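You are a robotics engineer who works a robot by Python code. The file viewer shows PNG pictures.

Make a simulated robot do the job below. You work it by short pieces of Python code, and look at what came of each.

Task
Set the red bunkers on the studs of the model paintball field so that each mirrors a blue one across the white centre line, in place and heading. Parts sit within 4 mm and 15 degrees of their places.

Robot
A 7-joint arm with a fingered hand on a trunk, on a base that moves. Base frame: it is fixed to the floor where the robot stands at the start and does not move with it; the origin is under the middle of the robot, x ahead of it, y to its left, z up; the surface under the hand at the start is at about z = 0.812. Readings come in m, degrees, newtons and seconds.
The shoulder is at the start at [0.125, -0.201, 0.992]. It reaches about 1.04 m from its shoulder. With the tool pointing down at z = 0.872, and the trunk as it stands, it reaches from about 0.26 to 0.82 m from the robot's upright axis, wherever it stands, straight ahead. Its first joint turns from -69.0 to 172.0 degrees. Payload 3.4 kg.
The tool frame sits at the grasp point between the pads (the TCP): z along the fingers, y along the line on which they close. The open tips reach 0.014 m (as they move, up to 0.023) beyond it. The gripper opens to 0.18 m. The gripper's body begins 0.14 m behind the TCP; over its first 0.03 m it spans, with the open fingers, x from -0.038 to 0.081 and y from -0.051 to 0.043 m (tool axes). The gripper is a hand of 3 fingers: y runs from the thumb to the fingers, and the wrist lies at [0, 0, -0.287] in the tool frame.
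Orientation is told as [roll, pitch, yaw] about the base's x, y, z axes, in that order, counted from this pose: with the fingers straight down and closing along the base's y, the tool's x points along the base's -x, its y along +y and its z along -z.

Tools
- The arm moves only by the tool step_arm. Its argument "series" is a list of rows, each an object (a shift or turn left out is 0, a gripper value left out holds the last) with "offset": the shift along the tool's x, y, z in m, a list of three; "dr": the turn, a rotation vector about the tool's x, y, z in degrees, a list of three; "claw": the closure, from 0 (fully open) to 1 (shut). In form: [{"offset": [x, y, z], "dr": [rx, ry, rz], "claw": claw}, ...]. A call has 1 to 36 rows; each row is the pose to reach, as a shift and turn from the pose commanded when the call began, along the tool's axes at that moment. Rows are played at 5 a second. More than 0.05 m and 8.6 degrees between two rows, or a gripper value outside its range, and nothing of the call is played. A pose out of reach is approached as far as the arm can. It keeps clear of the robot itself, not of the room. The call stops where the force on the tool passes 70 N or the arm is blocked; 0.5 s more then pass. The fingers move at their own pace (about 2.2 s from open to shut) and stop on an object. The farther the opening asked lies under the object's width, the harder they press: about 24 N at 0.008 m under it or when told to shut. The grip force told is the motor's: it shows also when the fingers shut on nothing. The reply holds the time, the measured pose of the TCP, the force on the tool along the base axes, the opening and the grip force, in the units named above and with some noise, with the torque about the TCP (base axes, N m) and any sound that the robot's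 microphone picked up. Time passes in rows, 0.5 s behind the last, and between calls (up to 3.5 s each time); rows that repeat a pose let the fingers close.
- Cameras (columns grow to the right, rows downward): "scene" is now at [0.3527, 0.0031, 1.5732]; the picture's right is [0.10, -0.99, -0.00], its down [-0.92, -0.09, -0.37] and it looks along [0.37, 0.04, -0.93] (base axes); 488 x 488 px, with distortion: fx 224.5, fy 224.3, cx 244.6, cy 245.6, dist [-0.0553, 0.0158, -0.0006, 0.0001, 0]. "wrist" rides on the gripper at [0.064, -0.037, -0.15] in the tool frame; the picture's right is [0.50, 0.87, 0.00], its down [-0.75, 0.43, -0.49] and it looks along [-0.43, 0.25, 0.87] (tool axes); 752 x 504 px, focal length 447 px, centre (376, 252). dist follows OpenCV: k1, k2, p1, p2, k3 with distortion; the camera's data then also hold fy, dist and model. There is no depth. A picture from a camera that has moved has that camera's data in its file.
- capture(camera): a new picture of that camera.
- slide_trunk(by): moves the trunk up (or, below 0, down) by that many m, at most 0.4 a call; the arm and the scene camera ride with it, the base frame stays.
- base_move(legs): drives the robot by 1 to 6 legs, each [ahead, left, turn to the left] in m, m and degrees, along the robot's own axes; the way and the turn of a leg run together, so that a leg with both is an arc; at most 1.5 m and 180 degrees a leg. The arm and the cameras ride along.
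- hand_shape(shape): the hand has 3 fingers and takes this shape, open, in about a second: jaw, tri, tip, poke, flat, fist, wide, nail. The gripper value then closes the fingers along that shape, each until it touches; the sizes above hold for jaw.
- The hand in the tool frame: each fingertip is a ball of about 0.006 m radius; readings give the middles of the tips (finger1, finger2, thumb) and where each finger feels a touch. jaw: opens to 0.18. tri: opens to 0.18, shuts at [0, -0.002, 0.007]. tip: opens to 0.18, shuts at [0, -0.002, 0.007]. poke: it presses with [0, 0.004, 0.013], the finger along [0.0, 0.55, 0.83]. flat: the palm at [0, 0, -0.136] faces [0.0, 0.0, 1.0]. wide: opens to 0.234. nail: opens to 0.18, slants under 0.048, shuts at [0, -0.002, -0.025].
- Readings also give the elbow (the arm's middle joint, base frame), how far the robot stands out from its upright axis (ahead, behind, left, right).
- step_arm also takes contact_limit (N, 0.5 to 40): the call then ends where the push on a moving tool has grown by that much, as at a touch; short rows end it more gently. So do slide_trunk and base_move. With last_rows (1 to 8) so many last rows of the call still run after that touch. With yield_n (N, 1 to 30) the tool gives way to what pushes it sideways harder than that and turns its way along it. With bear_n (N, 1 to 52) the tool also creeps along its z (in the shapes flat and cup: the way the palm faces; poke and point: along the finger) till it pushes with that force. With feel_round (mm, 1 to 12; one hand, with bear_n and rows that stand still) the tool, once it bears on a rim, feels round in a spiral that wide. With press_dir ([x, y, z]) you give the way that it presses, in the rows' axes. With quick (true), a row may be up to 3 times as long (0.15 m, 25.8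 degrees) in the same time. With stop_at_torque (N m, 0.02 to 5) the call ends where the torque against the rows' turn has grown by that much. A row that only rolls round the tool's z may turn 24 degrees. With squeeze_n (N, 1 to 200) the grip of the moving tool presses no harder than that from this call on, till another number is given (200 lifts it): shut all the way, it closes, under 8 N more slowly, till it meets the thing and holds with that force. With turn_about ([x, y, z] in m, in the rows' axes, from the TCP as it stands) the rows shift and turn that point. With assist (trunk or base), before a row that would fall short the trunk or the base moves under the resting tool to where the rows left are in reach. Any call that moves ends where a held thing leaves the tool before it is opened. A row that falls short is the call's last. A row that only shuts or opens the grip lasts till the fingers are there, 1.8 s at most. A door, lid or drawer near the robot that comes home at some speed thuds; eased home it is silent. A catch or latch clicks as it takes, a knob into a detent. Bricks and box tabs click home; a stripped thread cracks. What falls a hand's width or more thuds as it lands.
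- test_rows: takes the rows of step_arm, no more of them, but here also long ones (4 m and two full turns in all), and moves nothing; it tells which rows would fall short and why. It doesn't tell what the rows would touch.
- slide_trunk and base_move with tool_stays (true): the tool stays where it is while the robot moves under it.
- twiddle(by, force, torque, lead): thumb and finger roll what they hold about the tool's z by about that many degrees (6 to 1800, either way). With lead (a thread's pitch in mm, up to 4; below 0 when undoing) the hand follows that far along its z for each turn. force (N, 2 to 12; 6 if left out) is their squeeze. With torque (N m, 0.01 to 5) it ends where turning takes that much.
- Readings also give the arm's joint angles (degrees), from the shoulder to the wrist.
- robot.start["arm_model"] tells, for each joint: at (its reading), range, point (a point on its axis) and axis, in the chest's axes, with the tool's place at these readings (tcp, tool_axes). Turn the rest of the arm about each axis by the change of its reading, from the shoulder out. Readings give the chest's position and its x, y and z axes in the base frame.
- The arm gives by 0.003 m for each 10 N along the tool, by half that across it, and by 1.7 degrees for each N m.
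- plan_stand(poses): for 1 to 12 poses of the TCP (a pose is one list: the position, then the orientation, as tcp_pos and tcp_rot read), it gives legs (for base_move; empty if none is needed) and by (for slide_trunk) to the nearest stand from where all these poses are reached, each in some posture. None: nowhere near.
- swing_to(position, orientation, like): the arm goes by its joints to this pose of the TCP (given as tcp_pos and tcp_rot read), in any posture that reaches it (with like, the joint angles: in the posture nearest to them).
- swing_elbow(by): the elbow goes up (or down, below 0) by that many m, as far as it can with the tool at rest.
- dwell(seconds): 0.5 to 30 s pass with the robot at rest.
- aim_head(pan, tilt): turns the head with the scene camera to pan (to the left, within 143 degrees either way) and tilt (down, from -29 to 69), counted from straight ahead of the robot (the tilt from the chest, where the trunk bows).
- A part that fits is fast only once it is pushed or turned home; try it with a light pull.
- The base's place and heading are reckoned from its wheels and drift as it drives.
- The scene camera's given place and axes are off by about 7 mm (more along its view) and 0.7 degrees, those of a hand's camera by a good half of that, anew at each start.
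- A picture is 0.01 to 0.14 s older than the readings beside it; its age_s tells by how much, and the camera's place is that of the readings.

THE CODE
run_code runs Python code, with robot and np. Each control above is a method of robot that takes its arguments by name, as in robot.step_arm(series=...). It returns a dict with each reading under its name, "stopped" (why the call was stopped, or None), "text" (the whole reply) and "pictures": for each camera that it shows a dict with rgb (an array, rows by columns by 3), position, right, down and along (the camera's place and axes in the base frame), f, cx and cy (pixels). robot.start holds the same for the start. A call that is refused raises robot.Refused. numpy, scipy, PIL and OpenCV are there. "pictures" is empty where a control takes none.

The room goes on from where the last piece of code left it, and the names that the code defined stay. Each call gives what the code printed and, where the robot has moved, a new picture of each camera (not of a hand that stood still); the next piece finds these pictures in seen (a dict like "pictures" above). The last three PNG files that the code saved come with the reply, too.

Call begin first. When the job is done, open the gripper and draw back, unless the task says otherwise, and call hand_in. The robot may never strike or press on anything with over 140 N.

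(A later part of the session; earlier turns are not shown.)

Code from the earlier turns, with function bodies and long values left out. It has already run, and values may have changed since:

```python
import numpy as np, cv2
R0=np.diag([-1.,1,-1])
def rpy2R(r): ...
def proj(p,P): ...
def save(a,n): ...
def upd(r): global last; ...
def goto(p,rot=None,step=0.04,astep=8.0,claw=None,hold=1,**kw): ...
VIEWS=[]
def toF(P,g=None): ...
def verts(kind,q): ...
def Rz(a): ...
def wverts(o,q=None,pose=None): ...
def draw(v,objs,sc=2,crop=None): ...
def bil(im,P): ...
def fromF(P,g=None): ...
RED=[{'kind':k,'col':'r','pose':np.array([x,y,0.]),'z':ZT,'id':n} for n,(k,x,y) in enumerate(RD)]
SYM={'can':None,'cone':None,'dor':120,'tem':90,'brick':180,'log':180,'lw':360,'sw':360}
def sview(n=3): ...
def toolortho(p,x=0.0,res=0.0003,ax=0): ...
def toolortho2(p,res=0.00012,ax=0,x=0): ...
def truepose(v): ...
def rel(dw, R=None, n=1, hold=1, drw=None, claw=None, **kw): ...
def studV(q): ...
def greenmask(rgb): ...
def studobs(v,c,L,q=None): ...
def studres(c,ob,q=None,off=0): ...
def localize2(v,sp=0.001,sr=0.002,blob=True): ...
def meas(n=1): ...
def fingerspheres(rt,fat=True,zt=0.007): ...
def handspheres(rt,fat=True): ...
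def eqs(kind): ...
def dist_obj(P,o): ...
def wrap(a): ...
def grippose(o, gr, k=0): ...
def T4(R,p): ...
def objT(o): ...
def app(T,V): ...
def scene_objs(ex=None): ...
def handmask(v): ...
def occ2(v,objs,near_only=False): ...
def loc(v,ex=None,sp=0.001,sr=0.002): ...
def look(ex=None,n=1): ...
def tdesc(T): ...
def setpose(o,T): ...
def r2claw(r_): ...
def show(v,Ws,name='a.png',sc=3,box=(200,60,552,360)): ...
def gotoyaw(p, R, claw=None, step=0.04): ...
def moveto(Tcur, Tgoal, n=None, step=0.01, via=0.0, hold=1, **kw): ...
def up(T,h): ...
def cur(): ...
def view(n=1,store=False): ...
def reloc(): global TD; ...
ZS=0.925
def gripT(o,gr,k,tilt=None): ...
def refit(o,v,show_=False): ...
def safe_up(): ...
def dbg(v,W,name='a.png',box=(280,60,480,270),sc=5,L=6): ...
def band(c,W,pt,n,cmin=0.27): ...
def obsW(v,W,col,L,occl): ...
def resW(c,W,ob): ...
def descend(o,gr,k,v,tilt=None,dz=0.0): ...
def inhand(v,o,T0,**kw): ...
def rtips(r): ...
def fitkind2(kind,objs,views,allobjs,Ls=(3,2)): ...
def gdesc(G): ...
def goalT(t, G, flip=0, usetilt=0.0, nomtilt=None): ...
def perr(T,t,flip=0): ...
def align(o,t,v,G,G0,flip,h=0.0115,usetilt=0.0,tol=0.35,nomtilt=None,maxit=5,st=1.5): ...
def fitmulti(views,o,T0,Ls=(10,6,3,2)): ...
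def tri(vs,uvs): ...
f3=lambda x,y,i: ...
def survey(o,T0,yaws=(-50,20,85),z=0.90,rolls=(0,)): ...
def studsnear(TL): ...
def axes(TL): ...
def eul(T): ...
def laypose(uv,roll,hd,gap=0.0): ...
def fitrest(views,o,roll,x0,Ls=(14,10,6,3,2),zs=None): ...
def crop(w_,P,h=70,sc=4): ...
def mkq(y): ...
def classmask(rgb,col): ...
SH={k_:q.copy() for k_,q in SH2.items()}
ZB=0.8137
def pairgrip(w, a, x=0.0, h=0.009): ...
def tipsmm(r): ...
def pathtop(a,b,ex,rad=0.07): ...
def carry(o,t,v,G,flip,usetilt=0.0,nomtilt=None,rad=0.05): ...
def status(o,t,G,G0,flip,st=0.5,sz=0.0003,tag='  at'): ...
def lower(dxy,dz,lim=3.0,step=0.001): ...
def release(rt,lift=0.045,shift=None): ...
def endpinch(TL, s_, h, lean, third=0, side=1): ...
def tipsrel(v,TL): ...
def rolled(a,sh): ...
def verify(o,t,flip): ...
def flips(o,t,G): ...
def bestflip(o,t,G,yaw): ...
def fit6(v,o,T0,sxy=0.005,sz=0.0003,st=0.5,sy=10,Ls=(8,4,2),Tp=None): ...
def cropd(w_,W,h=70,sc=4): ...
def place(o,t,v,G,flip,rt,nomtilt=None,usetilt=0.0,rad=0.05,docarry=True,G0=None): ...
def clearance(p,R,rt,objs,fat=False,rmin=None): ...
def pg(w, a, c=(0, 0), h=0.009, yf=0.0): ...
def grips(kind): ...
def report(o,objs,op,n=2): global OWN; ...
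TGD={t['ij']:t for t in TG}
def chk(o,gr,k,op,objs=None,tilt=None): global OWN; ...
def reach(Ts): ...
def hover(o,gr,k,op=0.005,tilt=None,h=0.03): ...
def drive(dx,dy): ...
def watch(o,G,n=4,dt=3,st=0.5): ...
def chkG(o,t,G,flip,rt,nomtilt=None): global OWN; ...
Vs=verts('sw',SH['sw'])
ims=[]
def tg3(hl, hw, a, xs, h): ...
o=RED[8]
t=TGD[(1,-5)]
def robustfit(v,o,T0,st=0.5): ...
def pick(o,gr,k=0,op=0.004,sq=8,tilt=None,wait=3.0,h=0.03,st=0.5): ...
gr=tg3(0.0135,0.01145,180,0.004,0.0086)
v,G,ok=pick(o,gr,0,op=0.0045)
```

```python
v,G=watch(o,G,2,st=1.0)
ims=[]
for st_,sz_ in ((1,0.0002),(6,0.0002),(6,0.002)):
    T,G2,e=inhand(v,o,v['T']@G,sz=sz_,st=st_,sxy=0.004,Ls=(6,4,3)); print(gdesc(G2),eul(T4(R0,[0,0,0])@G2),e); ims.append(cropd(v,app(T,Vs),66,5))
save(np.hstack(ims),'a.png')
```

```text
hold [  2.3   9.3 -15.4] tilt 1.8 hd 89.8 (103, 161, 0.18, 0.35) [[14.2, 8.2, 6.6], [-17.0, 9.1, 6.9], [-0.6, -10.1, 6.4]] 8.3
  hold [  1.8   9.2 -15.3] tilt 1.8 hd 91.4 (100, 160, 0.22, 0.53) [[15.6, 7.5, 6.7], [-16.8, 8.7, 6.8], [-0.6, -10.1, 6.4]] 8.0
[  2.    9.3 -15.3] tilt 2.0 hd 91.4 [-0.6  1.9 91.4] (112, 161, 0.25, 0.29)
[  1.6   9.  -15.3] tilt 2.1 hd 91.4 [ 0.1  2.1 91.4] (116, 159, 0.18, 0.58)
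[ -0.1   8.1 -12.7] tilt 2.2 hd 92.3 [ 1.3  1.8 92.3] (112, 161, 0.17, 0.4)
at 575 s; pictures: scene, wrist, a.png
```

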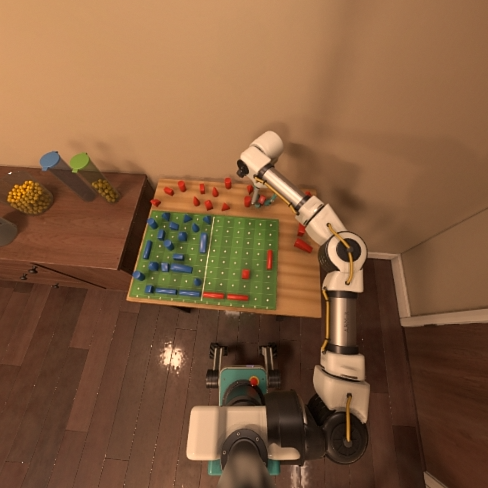

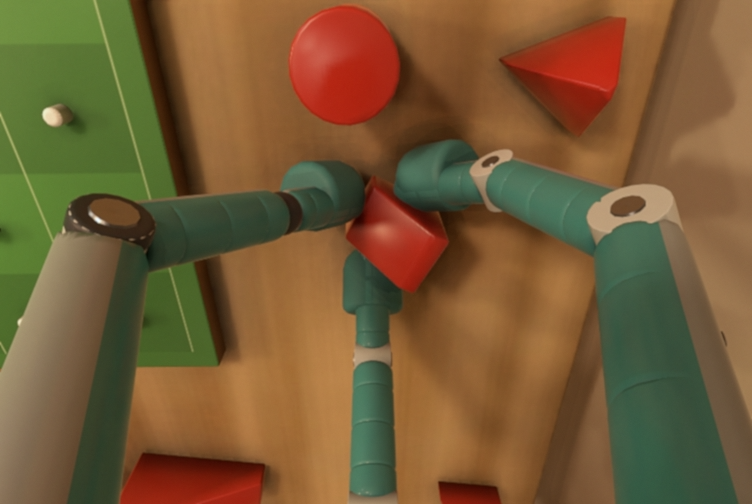

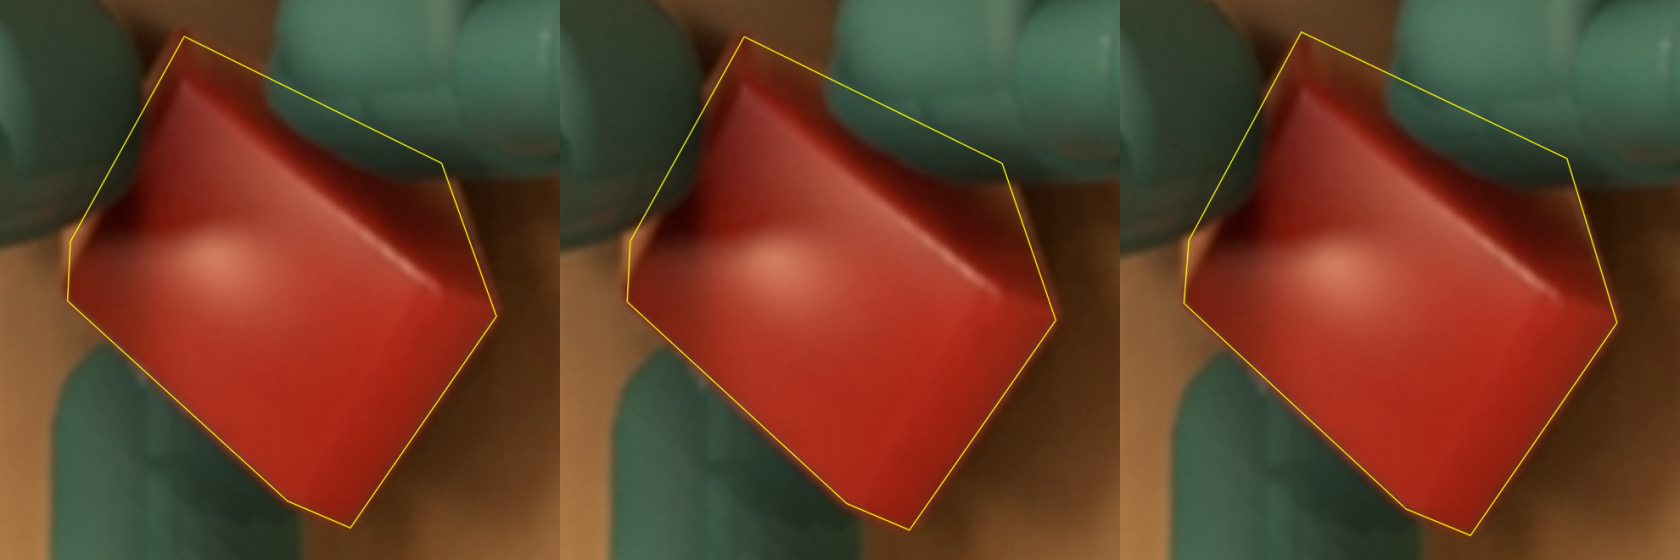

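```python
ok,v,G=place(o,t,v,G,0,0.0218,usetilt=0.5)
```

```text
carry height 45
  carried [  1.9   9.3 -15.3] tilt 2.1 hd 91.1 (94, 162, 0.25, 0.47) [[15.3, 7.2, 7.3], [-16.8, 8.7, 6.8], [0.3, -8.8, 5.9]] 8.1
  align [-1.43 -0.84 11.6 ] -0.5 | [  2.1   9.  -15.3] tilt 1.8 hd 90.7 (82, 161, 0.16, 0.41) studs 16 8.0
  align [ 1.04  0.12 12.04] -0.8 | [  1.9   8.8 -15.2] tilt 1.7 hd 89.9 (85, 161, 0.27, 0.75) studs 15 8.0
  align [-1.47  0.24 12.77] -0.2 | [  2.    8.8 -15.2] tilt 1.8 hd 90.0 (82, 161, 0.24, 0.69) studs 15 8.0
  lower: None [0.7, 0.0, 0.7] []
  at [ 0.14 -0.34  8.4 ] 1.4 | [  1.9   9.  -15.3] tilt 1.8 hd 91.6 (84, 161, 0.19, 0.46) F [0.23, -0.02, -0.07] 8.3
  lower: None [-0.5, -0.2, -0.2] []
  at [0.53 0.71 3.3 ] 1.3 | [  2.2   9.4 -15.3] tilt 1.9 hd 91.5 (79, 161, 0.23, 0.43) F [0.16, -0.18, 0.03] 8.1
  lower: None [0.4, -0.8, -0.5] []
  at [ 0.5   0.17 -2.05] 0.7 | [  2.    9.5 -15.2] tilt 1.9 hd 90.8 (85, 161, 0.24, 0.59) F [0.17, -0.05, -0.41] 8.3
  open [[19.1, 9.5, 7.2], [-18.9, 11.4, 8.3], [-0.6, -21.9, 7.0]] None
  placed (1, -5) [-0.62 -0.21  0.  ] 1.1 (98, 128, 0.08, 0.23)
at 597 s; pictures: scene, wrist, b.png
```

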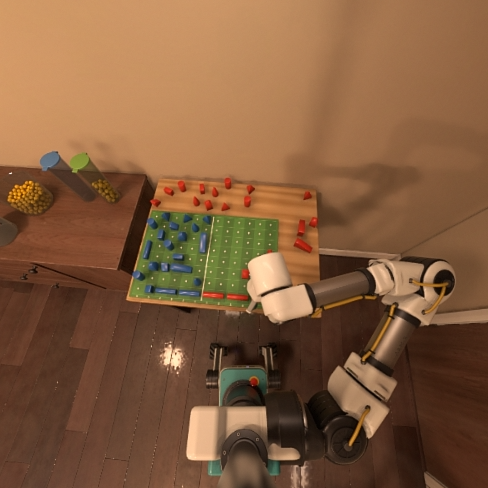

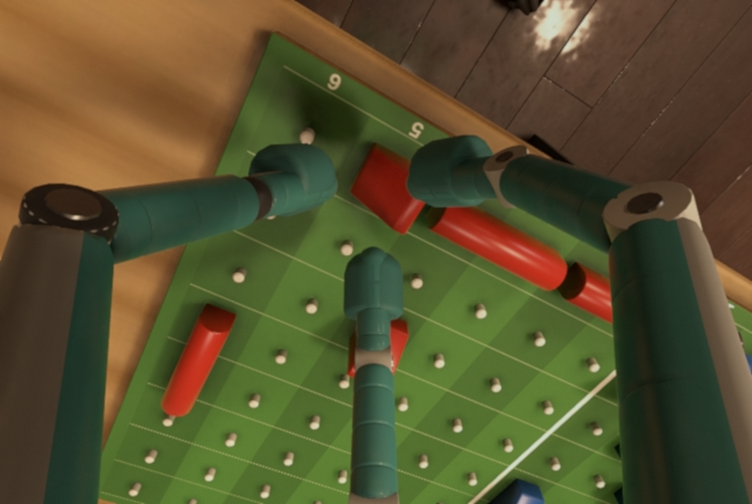

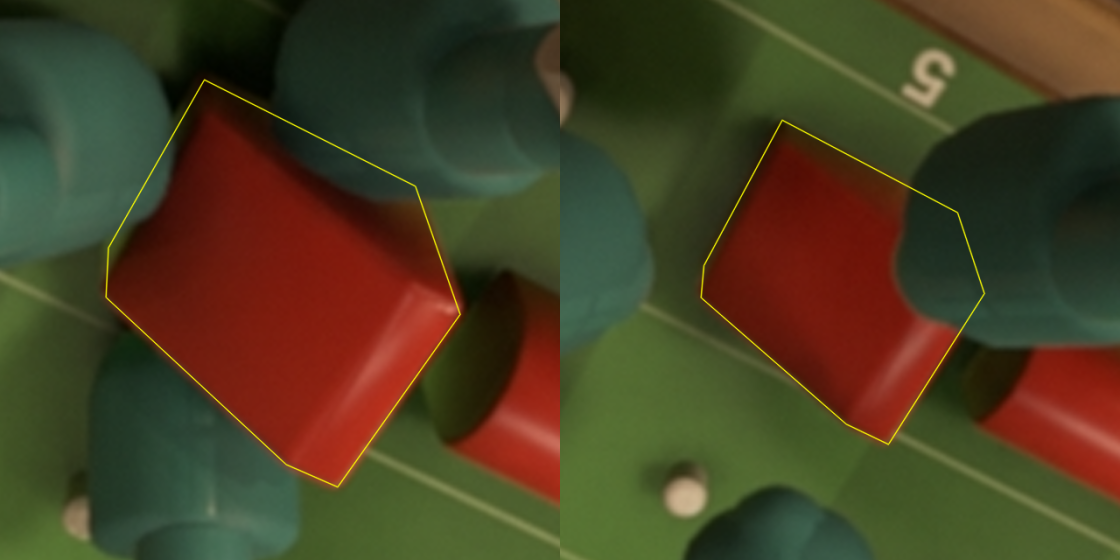

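```python
def pick(o,gr,k=0,op=0.004,sq=8,tilt=None,wait=3.0,h=0.03,st=0.5):
    v=hover(o,gr,k,op=op,tilt=tilt,h=h); v,r=descend(o,gr,k,v,tilt); assert not r['stopped'],r['text']
    refit(o,v); Tg=gripT(o,gr,k,tilt)
    if np.abs(v['T'][:3,3]-Tg[:3,3]).max()>0.0009: r=moveto(v['T'],Tg,via=0.001)
    r=upd(robot.step_arm(series=[{'claw':1.0}]*6,squeeze_n=sq)); r=upd(robot.dwell(seconds=1.5)); print('  shut',tipsmm(r),r['finger_force'],[a is not None for a in r.get('touch',[])])
    r=lower([0,0],0.0035,lim=2,step=0.0007)
    v=look(o); T,e=robustfit(v,o,objT(o),st); G0=np.linalg.inv(v['T'])@T; print('  grip',gdesc(G0),e,v['r']['mean force'],'dp',(v['dp'][:3]*1000).round(1)); V=verts(o['kind'],SH[o['kind']]); im0=cropd(v,app(T,V),70,4)
    r=rel([0,0,0.005],n=2); o['held']=True; G=G0; Gs=[]
    for i in range(2):
        upd(robot.dwell(seconds=wait if i else 1.0)); v=look(o); T,G,e=inhand(v,o,v['T']@G,sz=0.0002,st=1.0,sxy=0.002,Tp=v['T']@G0,Ls=(6,4,2)); Gs.append(G); print('  hold',gdesc(G),e,tipsmm(v['r']),v['r']['finger_force'])
    drift=np.linalg.norm(Gs[1][:3,3]-Gs[0][:3,3])
    save(np.hstack([im0,cropd(v,app(T,V),70,4)]),'a.png')
    ok=drift<0.0005 and v['r']['finger_force']>0.6*sq and e is not None and e[0]>30 and np.linalg.norm(G[:3,3]-G0[:3,3])<0.002
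    print('  drift',round(drift*1000,2),'OK' if ok else 'NOT STEADY')
    return v,G,ok
def park(p=(0.50,0.03,0.95),yaw=-30):
    safe_up(); return gotoyaw(p,rpy2R([0,0,yaw]))
r=park((0.46,-0.14,0.96)); 
r=upd(robot.base_move(legs=[[0.09,0.19,0]])); print(r['stopped'],r['robot x, y, heading']); reloc()
for n_,ijs in ((18,[(4,-3)]),(19,[(6,-5)]),(9,[(7,-4)])):
    o=RED[n_]
    if o['kind']=='brick': GR=[pg(0.0085,a,h=0.018,yf=0.002) for a in (90,-90)]+[tg3(0.0174,0.0085,a,0.002,0.018) for a in (0,180)]
    else: GR=[tg3(0.0135,0.01145,180,0.004,0.0086),tg3(0.0135,0.01145,0,0.0,0.011)]
    for gr in GR:
        for k in range(3):
            c=chk(o,gr,k,0.0045)
            if c[1][2]>0 and c[1][0]>2: print(n_,gr[0],k,c)
```

```text
None [0.0088, 0.1899, -0.0]
reloc 20 0.1 [ 1.  -3.   0.6  2.4  0.8 -0.9] TD [ 0.6 -2.4  0. ] 0.06
18 90 0 ([0.0, 0.0, 7.0], (np.float64(13.8), 'rcone17', 6), 'every row is in reach')
18 90 2 ([0.0, 0.0, -113.0], (np.float64(13.8), 'rcone17', 6), 'every row is in reach')
18 0 0 ([0.0, 0.0, -83.0], (np.float64(21.1), 'rcone17', 10), 'every row is in reach')
18 0 1 ([0.0, 0.0, 37.0], (np.float64(21.1), 'rcone17', 10), 'every row is in reach')
19 -90 0 ([0.0, 0.0, 65.0], (np.float64(23.5), 'rcan15', 24), 'every row is in reach')
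19 -90 1 ([0.0, 0.0, -175.0], (np.float64(23.5), 'rcan15', 7), 'every row is in reach')
19 -90 2 ([0.0, 0.0, -55.0], (np.float64(23.5), 'rcan15', 24), 'every row is in reach')
19 0 1 ([0.0, 0.0, -85.0], (np.float64(11.2), 'rcan15', 27), 'would fall short: row 4 (row 4: the arm is stretched; short by 0.005 m')
19 0 2 ([0.0, 0.0, 35.0], (np.float64(11.2), 'rcan15', 27), 'every row is in reach')
19 180 0 ([0.0, 0.0, -25.0], (np.float64(20.2), 'rcan15', 18), 'every row is in reach')
19 180 1 ([0.0, 0.0, 95.0], (np.float64(20.2), 'rcan15', 12), 'every row is in reach')
19 180 2 ([0.0, 0.0, -145.0], (np.float64(20.2), 'rcan15', 18), 'every row is in reach')
9 180 0 ([0.0, 0.0, 60.0], (np.float64(10.6), 'rbrick19', 71), 'every row is in reach')
9 180 1 ([0.0, 0.0, -180.0], (np.float64(10.6), 'rbrick19', 48), 'every row is in reach')
9 180 2 ([0.0, 0.0, -60.0], (np.float64(10.6), 'rbrick19', 71), 'every row is in reach')
at 602 s; pictures: scene, wrist
```

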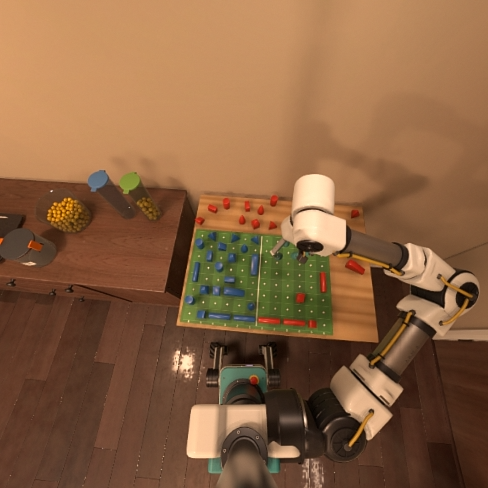

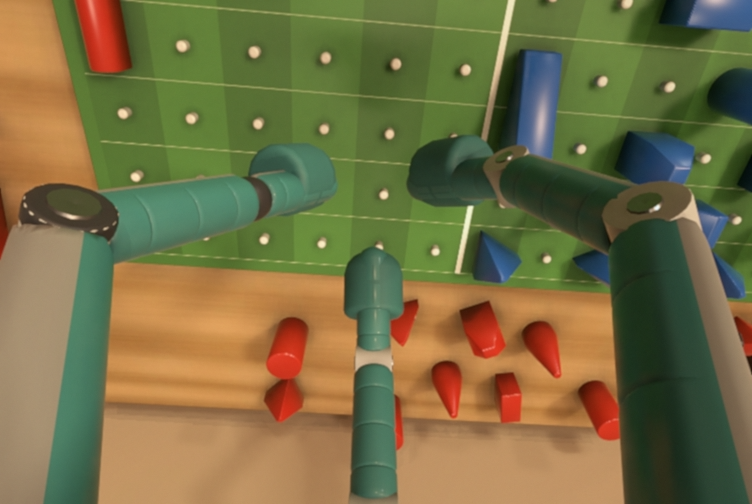

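```python
print('sideboard corner',tri([VIEWS[1],VIEWS[7],VIEWS[9]],[(720,100),(672,218),(426,421)]).round(3))
o=RED[19]; gr=pg(0.0085,-90,h=0.017,yf=0.002)
for ij in ((4,-3),(6,-5)):
    for a in (90,-90): print(ij,chk(TGD[ij],pg(0.0085,a,h=0.017,yf=0.002),0,0.003))
v,G,ok=pick(o,gr,0)
```

```text
sideboard corner [0.451 0.463 0.808]
(4, -3) ([0.0, 0.0, 85.0], (np.float64(1.0), 'rsw(3, -4)', 314), 'every row is in reach')
(4, -3) ([0.0, 0.0, -95.0], (np.float64(17.4), 'stud', 316), 'every row is in reach')
(6, -5) ([0.0, 0.0, 175.0], (np.float64(9.8), 'rlog(4.5, -6)', 203), 'every row is in reach')
(6, -5) ([0.0, 0.0, -5.0], (np.float64(17.1), 'stud', 233), 'every row is in reach')
Traceback (most recent call last):
  File "code84", line 6, in <module>
    v,G,ok=pick(o,gr,0)
           ~~~~^^^^^^^^
  File "code83", line 3, in pick
    v=hover(o,gr,k,op=op,tilt=tilt,h=h); v,r=descend(o,gr,k,v,tilt); assert not r['stopped'],r['text']
  File "code72", line 9, in hover
    tx=reach([Th,T]); assert tx.startswith('every'),tx
                             ~~~~~~~~~~~~~^^^^^^^^^
AssertionError: would fall short: row 7, 8 (row 7: the arm is stretched; short by 0.011 m and 3.0 degrees; another posture of the arm reaches the last pose; with assist the robot looks for a place from which the rows are in reach)
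at 602 s; pictures: scene, wrist
```

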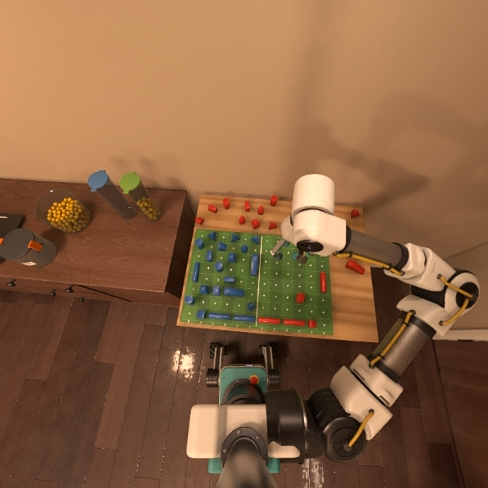

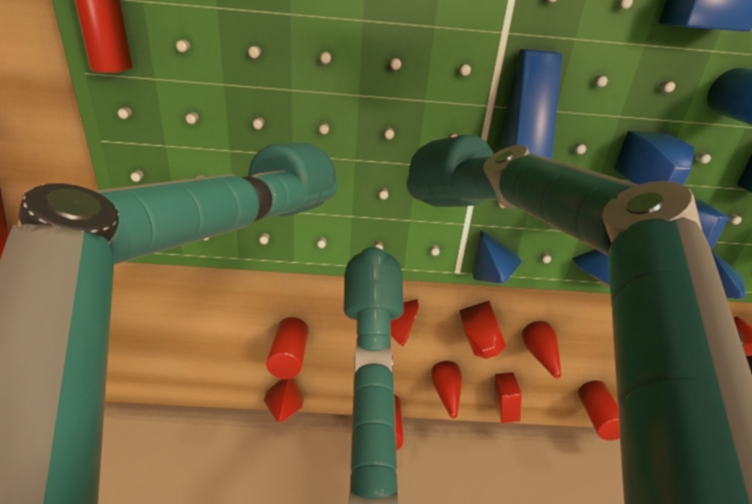

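```python
UL=0.225
def route(a,b):
    pts=[np.array(a,float)]
    Fa,Fb=toF(a),toF(b)
    if Fa[0]>UL: pts.append(fromF([UL,Fa[1],max(a[2],b[2])]))
    if Fb[0]>UL: pts.append(fromF([UL,Fb[1],max(a[2],b[2])]))
    return pts+[np.array(b,float)]
_gy=gotoyaw
def gotoyaw(p,R,claw=None,step=0.04):
    p0,Rc=cur(); p=np.asarray(p,float); pts=route(p0,p)[1:]
    if toF(p0)[0]>UL:
        r=goto(pts.pop(0),Rc,claw=claw,step=step,hold=0)
        if r['stopped']: return r
    r=_gy(pts.pop(0),R,claw=claw,step=step)
    if pts and not r['stopped']: r=goto(pts[0],R,claw=claw,step=min(step,0.025))
    return r
def carry(o,t,v,G,flip,usetilt=0.0,nomtilt=None,rad=0.05):
    Tg=goalT(t,G,flip,usetilt,nomtilt); T=v['T']@G; pts=route(v['T'][:3,3],Tg[:3,3])
    tx=reach([up(Tg,0.06),Tg]); assert tx.startswith('every'),tx
    zb=max(pathtop(a,b,o,rad) for a,b in zip(pts[:-1],pts[1:]))+0.011; dz=zb-T[2,3]; print('  carry height',round((zb-ZB)*1000))
    if dz>0:
        r=rel([0,0,dz],n=max(1,int(np.ceil(dz/0.01))),hold=0); assert not r['stopped'],r['text']
        assert cur()[0][2]>v['T'][2,3]+dz-0.006,'did not rise'
    r=gotoyaw([Tg[0,3],Tg[1,3],Tg[2,3]+zb-ZB],Tg[:3,:3],step=0.02); assert not r['stopped'],r['text']
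    v=look(o); T,G2,e=inhand(v,o,v['T']@G,sxy=0.002,sz=0.0003,st=0.5); print('  carried',gdesc(G2),e,tipsmm(v['r']),v['r']['finger_force'])
    assert e is not None and e[0]>25 and v['r']['finger_force']>2 and np.linalg.norm(G2[:3,3]-G[:3,3])<0.002 and np.linalg.norm(v['T'][:2,3]-Tg[:2,3])<0.008
    return v,G2
r=upd(robot.base_move(legs=[[0.025,0.03,0]])); print(r['stopped'],r['robot x, y, heading']); reloc()
t=TGD[(6,-5)]; print(chk(t,pg(0.0085,-90,h=0.017,yf=0.002),0,0.003))
v,G,ok=pick(o,gr,0)
```

```text
None [0.0318, 0.221, -0.2]
reloc 21 0.07 [-0.1 -0.6 -1.3  2.3  0.1 -0.7] TD [ 0.5 -2.6  0. ] 0.02
([0.0, 0.0, -5.0], (np.float64(17.1), 'stud', 233), 'every row is in reach')
  part 19 moved [-0.07  0.01] -1.1 (77, 108, 0.1, 0.02) studs 1 lm 4 dp [-1.   2.4  0.6]
  part 19 moved [ 0.01 -0.11] 0.5 (75, 138, 0.11, 0.08) studs 1 lm 2 dp [-0.2  2.1 -0.8]
  off [-1.  -0.5 30. ] tips r [23.9 23.7 24.5]
  down: stop None off [-0.5  0.8 -1.4] None
  part 19 moved [0.01 0.15] 1.0 (88, 162, 0.22, 0.34) studs 0 lm 2 dp [-0.8  2.3 -1. ]
  shut [[2.3, 5.3, 7.0], [-7.6, 5.6, 4.6], [-0.3, -19.9, 7.3]] 8.0 [True, True, True]
  lower: stopped in row 4: the force on the tool changed by as much as was asked; the commanded pose now lies on the row's line, as far along as the tool got [-0.3, -0.1, 1.7] []
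  grip [  1.6  -8.4 -23.1] tilt 0.4 hd -7.9 (54, 162, 0.09, 0.29) [0.31, -0.08, 0.46] dp [-0.2  2.4  0.2]
  hold [  1.5  -8.4 -23.1] tilt 0.3 hd -8.3 (53, 162, 0.1, 0.19) [[2.6, 5.6, 5.9], [-9.6, 4.1, 4.8], [-0.1, -20.8, 7.5]] 7.6
  hold [  1.5  -8.4 -23.1] tilt 0.3 hd -8.3 (52, 162, 0.1, 0.19) [[2.6, 5.6, 5.9], [-9.6, 4.1, 4.8], [-0.1, -20.8, 7.5]] 7.7
  drift 0.01 OK
at 627 s; pictures: scene, wrist, a.png
```

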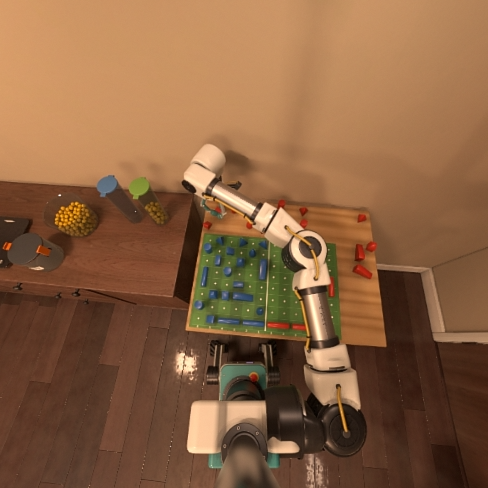

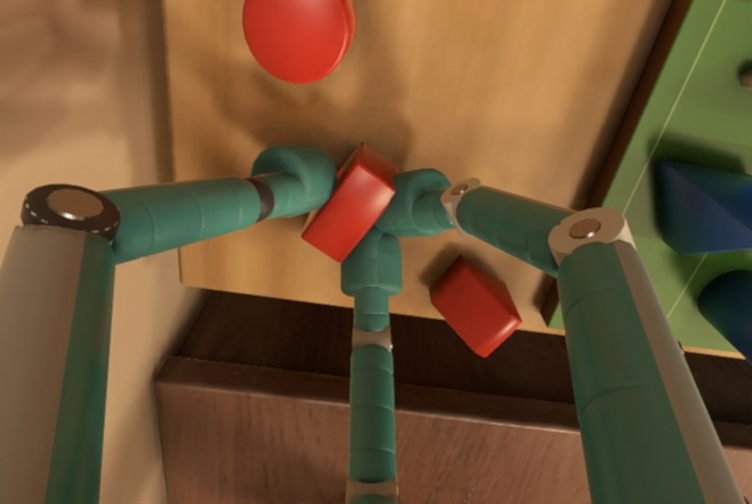

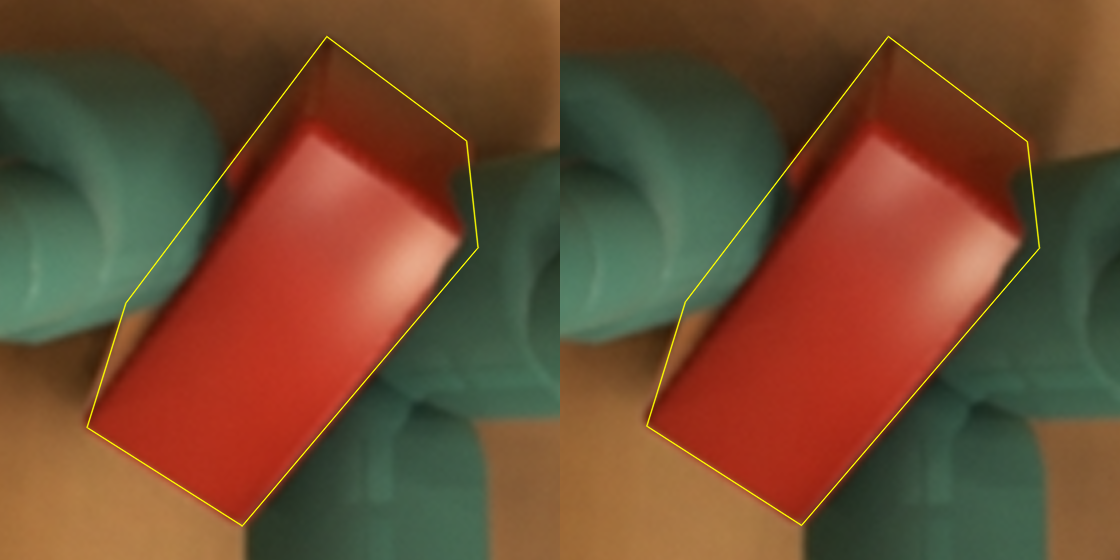

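```python
def place(o,t,v,G,flip,rt,nomtilt=None,usetilt=0.0,rad=0.05,docarry=True,G0=None,relfun=None):
    G0=G.copy() if G0 is None else G0; V=verts(o['kind'],SH[o['kind']])
    if docarry: v,G=carry(o,t,v,G,flip,usetilt,nomtilt,rad)
    v,G,T=align(o,t,v,G,G0,flip,h=0.0125,st=0.5,tol=1.2,maxit=2,nomtilt=nomtilt,usetilt=usetilt); d,a=perr(T,t,flip)
    r=lower(-d[:2]/1000*0.7,d[2]/1000-0.009,lim=2); v,G,T,d,a=status(o,t,G,G0,flip)
    for i in range(3):
        if np.hypot(d[0],d[1])>0.9: r=rel(np.r_[-d[:2]/1000*0.75,0]); v,G,T,d,a=status(o,t,G,G0,flip)
    G1=G.copy()
    r=lower(-d[:2]/1000*0.5,d[2]/1000-0.003,lim=2); v,G,T,d,a=status(o,t,G,G0,flip)
    if r['stopped'] and d[2]>4.0 or np.linalg.norm(G[:3,3]-G1[:3,3])>0.0012:
        print('  may be caught on the stud top',tipsmm(v['r'])); save(cropd(v,app(T,V),70,4),'b.png'); return False,v,G
    r=lower([0,0],d[2]/1000+0.003,lim=2.5); v,G,T,d,a=status(o,t,G,G0,flip); im0=cropd(v,app(T,V),70,4)
    if d[2]>1.5 or np.linalg.norm(G[:3,3]-G1[:3,3])>0.002: print('  not home?'); save(im0,'b.png'); return False,v,G
    o['seat']=d.copy()
    (relfun or release)(rt); v=verify(o,t,flip); save(np.hstack([im0,cropd(v,wverts(o),70,4)]),'b.png'); return True,v,G
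flip=bestflip(o,t,G,0); print(chkG(o,t,G,flip,0.0245))
ok,v,G=place(o,t,v,G,flip,0.0245)
```

```text
([-0.0, -0.0, 3.0], (np.float64(15.8), 'stud', 240), 'every row is in reach')
  carry height 61
  carried [  1.7  -8.4 -23.1] tilt 0.3 hd -7.8 (82, 162, 0.07, 0.25) [[2.6, 5.6, 5.9], [-9.6, 4.1, 4.8], [-0.1, -20.8, 7.5]] 8.2
  align [ 0.8   0.37 13.36] 0.4 | [  1.8  -8.4 -23.1] tilt 0.3 hd -7.2 (63, 162, 0.09, 0.25) studs 14 7.9
  lower: None [0.0, -0.6, 0.3] []
  at [-0.71 -0.54  9.01] 0.5 | [  2.   -8.4 -23.1] tilt 0.3 hd -7.1 (64, 162, 0.09, 0.22) F [-0.38, 0.22, -0.44] 8.0
  lower: stopped in row 5: the force on the tool changed by as much as was asked; the commanded pose now lies on the row's line, as far along as the tool got [-0.2, -0.6, -0.5] []
  at [-0.84 -0.09  6.68] 1.1 | [  2.1  -8.6 -23.1] tilt 0.3 hd -6.5 (65, 162, 0.15, 0.2) F [0.45, -0.47, -0.38] 8.0
  may be caught on the stud top [[2.0, 4.7, 7.0], [-9.6, 4.1, 4.8], [-0.1, -20.8, 7.5]]
at 642 s; pictures: scene, wrist, b.png
```

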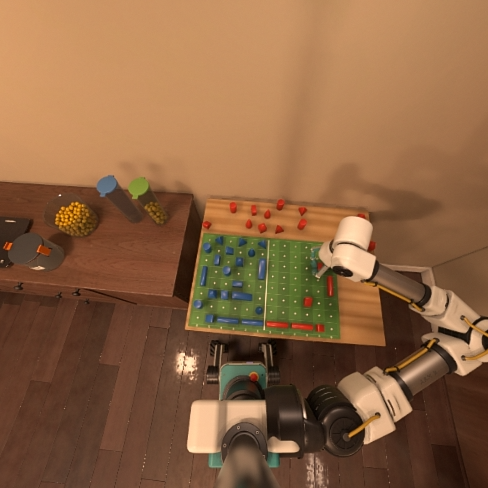

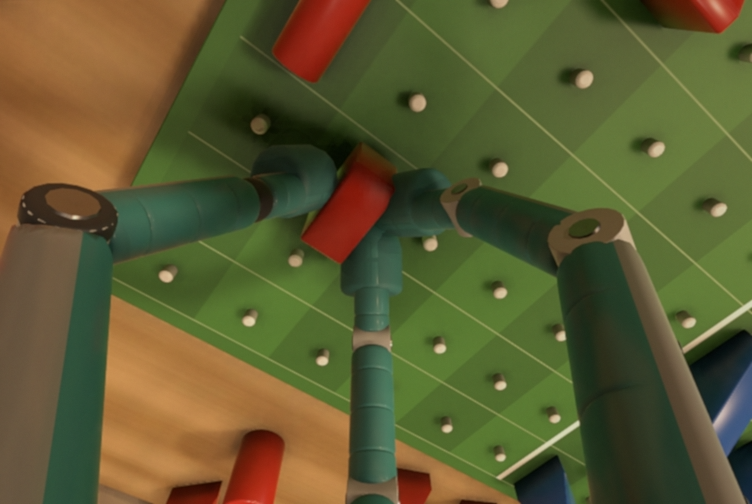

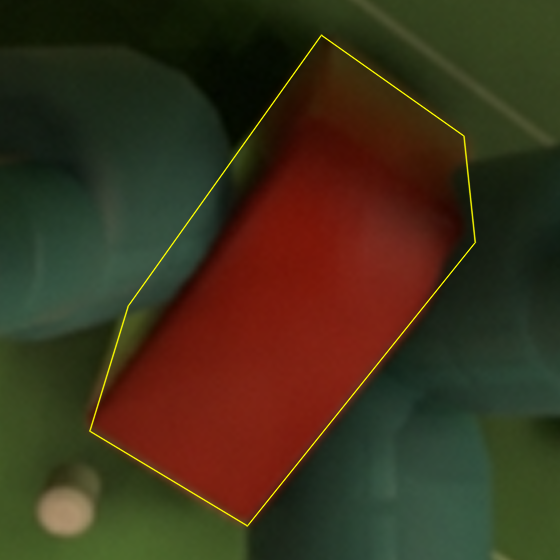

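```python
def insert(o,t,v,G,G0,flip,offs=None):
    offs=offs or [(0,0),(0,0)]+[(1.4*np.cos(a),1.4*np.sin(a)) for a in np.radians([0,120,240,60,180,300])]
    T=v['T']@G; d,a=perr(T,t,flip)
    for n_,of in enumerate(offs):
        of=np.array(of,float)
        for i in range(3):
            e=d[:2]-of
            if np.hypot(*e)<0.7 and d[2]>7.8: break
            r=rel(np.r_[-e/1000*0.8,max(0.0092-d[2]/1000,0)]); v,G,T,d,a=status(o,t,G,G0,flip)
        G1=G.copy(); r=lower(-(d[:2]-of)/1000*0.5,d[2]/1000-0.003,lim=2); v,G,T,d,a=status(o,t,G,G0,flip)
        if np.linalg.norm(G[:3,3]-G1[:3,3])>0.0013: print('  shifted in the grip'); return False,v,G,d
        if d[2]<4.8: return True,v,G,d
        print('  on the stud top, try',n_+1)
    return False,v,G,d
def finish(o,t,v,G,G0,flip,rt,relfun=None):
    V=verts(o['kind'],SH[o['kind']]); d,a=perr(v['T']@G,t,flip); G1=G.copy()
    r=lower([0,0],d[2]/1000+0.003,lim=2.5); v,G,T,d,a=status(o,t,G,G0,flip); im0=cropd(v,app(T,V),70,4)
    if d[2]>1.5 or np.linalg.norm(G[:3,3]-G1[:3,3])>0.002: print('  not home?'); save(im0,'b.png'); return False,v,G
    o['seat']=d.copy()
    (relfun or release)(rt); v=verify(o,t,flip); save(np.hstack([im0,cropd(v,wverts(o),70,4)]),'b.png'); return True,v,G
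def place(o,t,v,G,flip,rt,nomtilt=None,usetilt=0.0,rad=0.05,docarry=True,G0=None,relfun=None):
    G0=G.copy() if G0 is None else G0; V=verts(o['kind'],SH[o['kind']])
    if docarry: v,G=carry(o,t,v,G,flip,usetilt,nomtilt,rad)
    v,G,T=align(o,t,v,G,G0,flip,h=0.0125,st=0.5,tol=1.2,maxit=2,nomtilt=nomtilt,usetilt=usetilt); d,a=perr(T,t,flip)
    r=lower(-d[:2]/1000*0.7,d[2]/1000-0.009,lim=2); v,G,T,d,a=status(o,t,G,G0,flip)
    ok,v,G,d=insert(o,t,v,G,G0,flip)
    if not ok: save(cropd(v,app(v['T']@G,V),70,4),'b.png'); return False,v,G
    return finish(o,t,v,G,G0,flip,rt,relfun)
G0=G.copy(); ok,v,G,d=insert(o,t,v,G,G0,flip)
if ok: ok,v,G=finish(o,t,v,G,G0,flip,0.0245)
```

```text
at [ 0.29 -0.03  9.96] 1.5 | [  2.1  -8.6 -23.1] tilt 0.3 hd -6.1 (65, 162, 0.12, 0.08) F [-0.17, 0.15, 0.12] 8.2
  lower: stopped in row 5: the force on the tool changed by as much as was asked; the commanded pose now lies on the row's line, as far along as the tool got [0.9, -0.3, 1.3] []
  at [0.18 1.15 7.96] 1.2 | [  2.1  -8.5 -23.1] tilt 0.3 hd -6.4 (65, 161, 0.12, 0.23) F [0.11, -0.44, 0.8] 8.4
  on the stud top, try 1
  at [ 0.08 -0.07  8.83] 1.0 | [  2.1  -8.5 -23.1] tilt 0.3 hd -6.7 (58, 161, 0.1, 0.12) F [0.24, 0.24, 0.08] 7.7
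  lower: None [0.0, -0.5, 0.2] []
  at [ 0.46 -0.67  2.84] 1.7 | [  1.9  -8.7 -23. ] tilt 0.4 hd -6.0 (74, 162, 0.34, 0.41) F [0.06, 0.17, 0.34] 8.1
  lower: stopped in row 6: the force on the tool changed by as much as was asked; the commanded pose now lies on the row's line, as far along as the tool got [0.5, 0.5, 1.0] []
  at [ 0.47 -0.32  1.06] 1.0 | [  2.1  -8.4 -23. ] tilt 0.5 hd -6.7 (76, 162, 0.15, 0.52) F [0.51, -0.08, 1.65] 8.1
  open [[19.6, 13.2, 6.8], [-21.0, 12.0, 6.3], [0.3, -23.0, 6.8]] None
  placed (6, -5) [-0.03  0.16  0.01] 3.8 (99, 129, 0.15, 0.71)
at 654 s; pictures: scene, wrist, b.png
```

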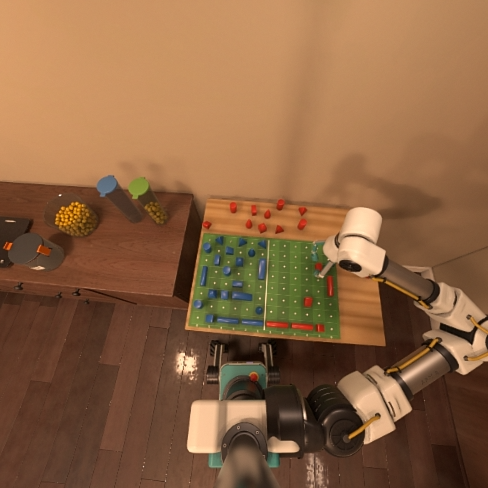

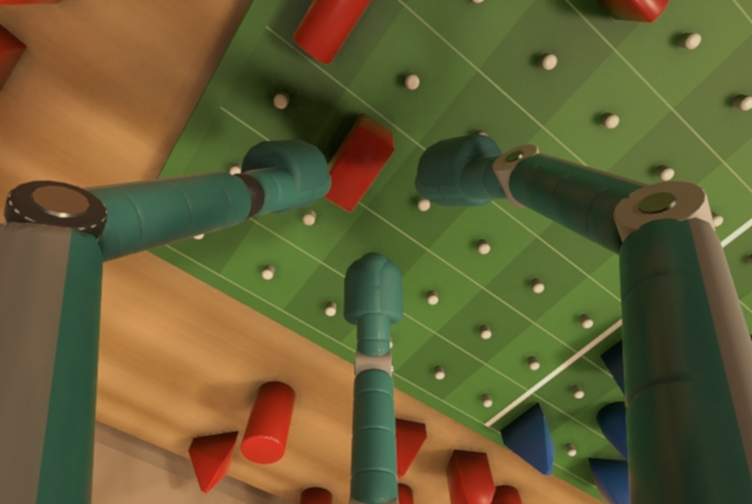

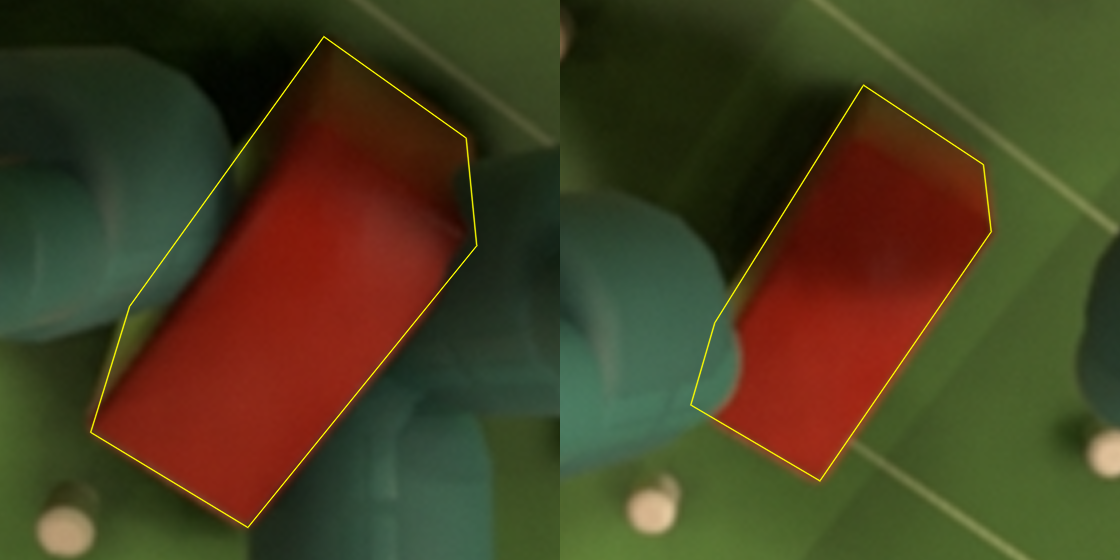

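```python
park((0.58,0.12,0.93),0)
o=RED[9]; t=TGD[(7,-4)]
for gr in (tg3(0.0135,0.01145,180,0.004,0.0086),tg3(0.0135,0.01145,0,0.001,0.012)):
    for k in range(3): print(gr[0],k,chk(o,gr,k,0.0045),chk(t,gr,k,0.003))
```

```text
180 0 ([0.0, 0.0, 60.0], (np.float64(13.9), 'board', 71), 'every row is in reach') ([0.0, 0.0, 175.0], (np.float64(3.4), 'stud', 161), 'would fall short: row 9 (row 9: joint 6, 7 at its end (1 is at the sho')
180 1 ([0.0, 0.0, -180.0], (np.float64(13.9), 'board', 48), 'would fall short: row 8, 9 (row 8: joint 7 at its end (1 is at the sho') ([0.0, 0.0, -65.0], (np.float64(3.4), 'stud', 191), 'every row is in reach')
180 2 ([0.0, 0.0, -60.0], (np.float64(13.9), 'board', 71), 'every row is in reach') ([0.0, 0.0, 55.0], (np.float64(3.4), 'stud', 191), 'every row is in reach')
0 0 ([0.0, 0.0, -120.0], (np.float64(2.6), 'board', 90), 'every row is in reach') ([0.0, 0.0, -5.0], (np.float64(2.0), 'stud', 191), 'every row is in reach')
0 1 ([0.0, 0.0, 0.0], (np.float64(2.6), 'board', 90), 'every row is in reach') ([0.0, 0.0, 115.0], (np.float64(2.0), 'stud', 161), 'every row is in reach')
0 2 ([0.0, 0.0, 120.0], (np.float64(2.6), 'board', 55), 'every row is in reach') ([0.0, 0.0, -125.0], (np.float64(2.0), 'stud', 191), 'every row is in reach')
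at 657 s; pictures: scene, wrist
```

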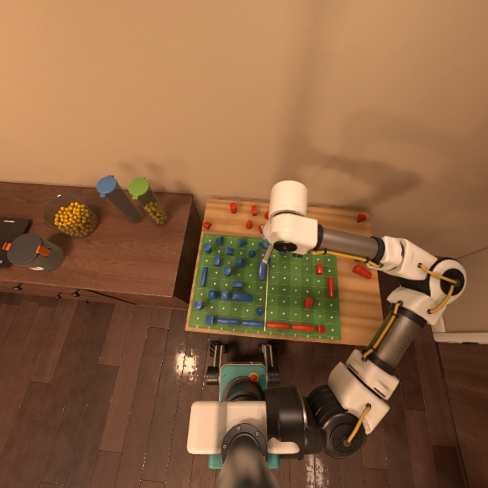

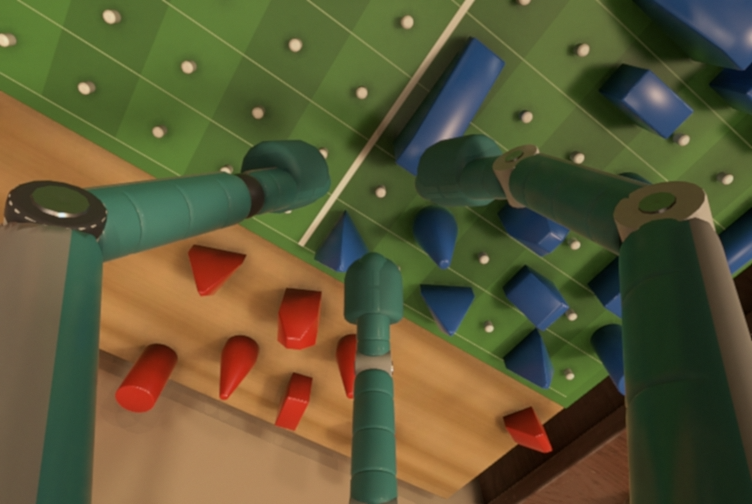

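```python
gr=tg3(0.0135,0.01145,0,0.001,0.0145); print(chk(o,gr,0,0.0045))
v,G,ok=pick(o,gr,0,op=0.0045)
c=chkG(o,t,G,0,0.0235); print(c)
if ok and c[1][0]>0.5: ok,v,G=place(o,t,v,G,0,0.0235)
```

```text
([0.0, 0.0, -120.0], (np.float64(3.0), 'board', 90), 'every row is in reach')
  part 9 moved [0.23 0.45] -0.2 (60, 98, 0.07, 0.02) studs 13 lm 15 dp [-1.1  2.  -0.7]
  part 9 moved [-0.02  0.04] -0.2 (72, 125, 0.21, 0.15) studs 4 lm 9 dp [-0.9  3.6 -0.4]
  off [-0.2 -1.4 28.7] tips r [24.3 24.2 23. ]
  down: stop None off [0.6 0.2 0.1] None
  part 9 moved [-0.26 -0.29] -0.4 (79, 144, 0.24, 0.2) studs 4 lm 5 dp [-0.6  1.3  1. ]
  shut [[5.5, 3.3, 6.6], [-4.8, 2.7, 8.1], [-0.9, -3.6, 7.7]] 7.5 []
  lower: None [0.0, -0.1, 0.0] []
Traceback (most recent call last):
  File "code89", line 3, in <module>
    v,G,ok=pick(o,gr,0,op=0.0045)
           ~~~~^^^^^^^^^^^^^^^^^^
  File "code83", line 8, in pick
    v=look(o); T,e=robustfit(v,o,objT(o),st); G0=np.linalg.inv(v['T'])@T; print('  grip',gdesc(G0),e,v['r']['mean force'],'dp',(v['dp'][:3]*1000).round(1)); V=verts(o['kind'],SH[o['kind']]); im0=cropd(v,app(T,V),70,4)
                   ~~~~~~~~~^^^^^^^^^^^^^^^^
  File "code80", line 9, in robustfit
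    return max(out,key=lambda a:a[0])[1:]
           ~~~^^^^^^^^^^^^^^^^^^^^^^^
ValueError: max() iterable argument is empty
at 672 s; pictures: scene, wrist
```

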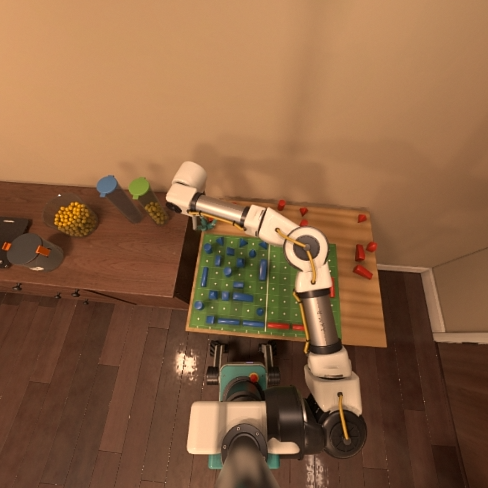

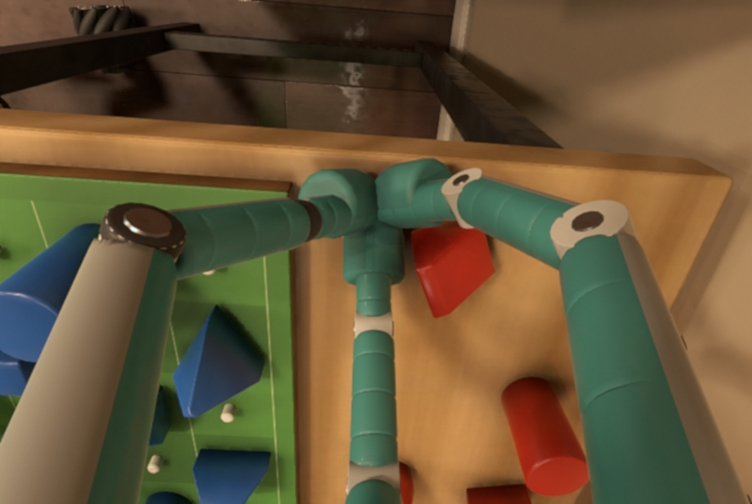

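```python
import inspect
print(cur())
```

```text
(array([0.73314108, 0.36810282, 0.8209    ]), array([[ 5.02677158e-01,  8.64472438e-01, -1.75468142e-03],
       [ 8.64467171e-01, -5.02680221e-01, -3.01757194e-03],
       [-3.49065142e-03, -2.16840434e-19, -9.99993908e-01]]))
at 672 s; pictures: none, as the robot has not moved
```

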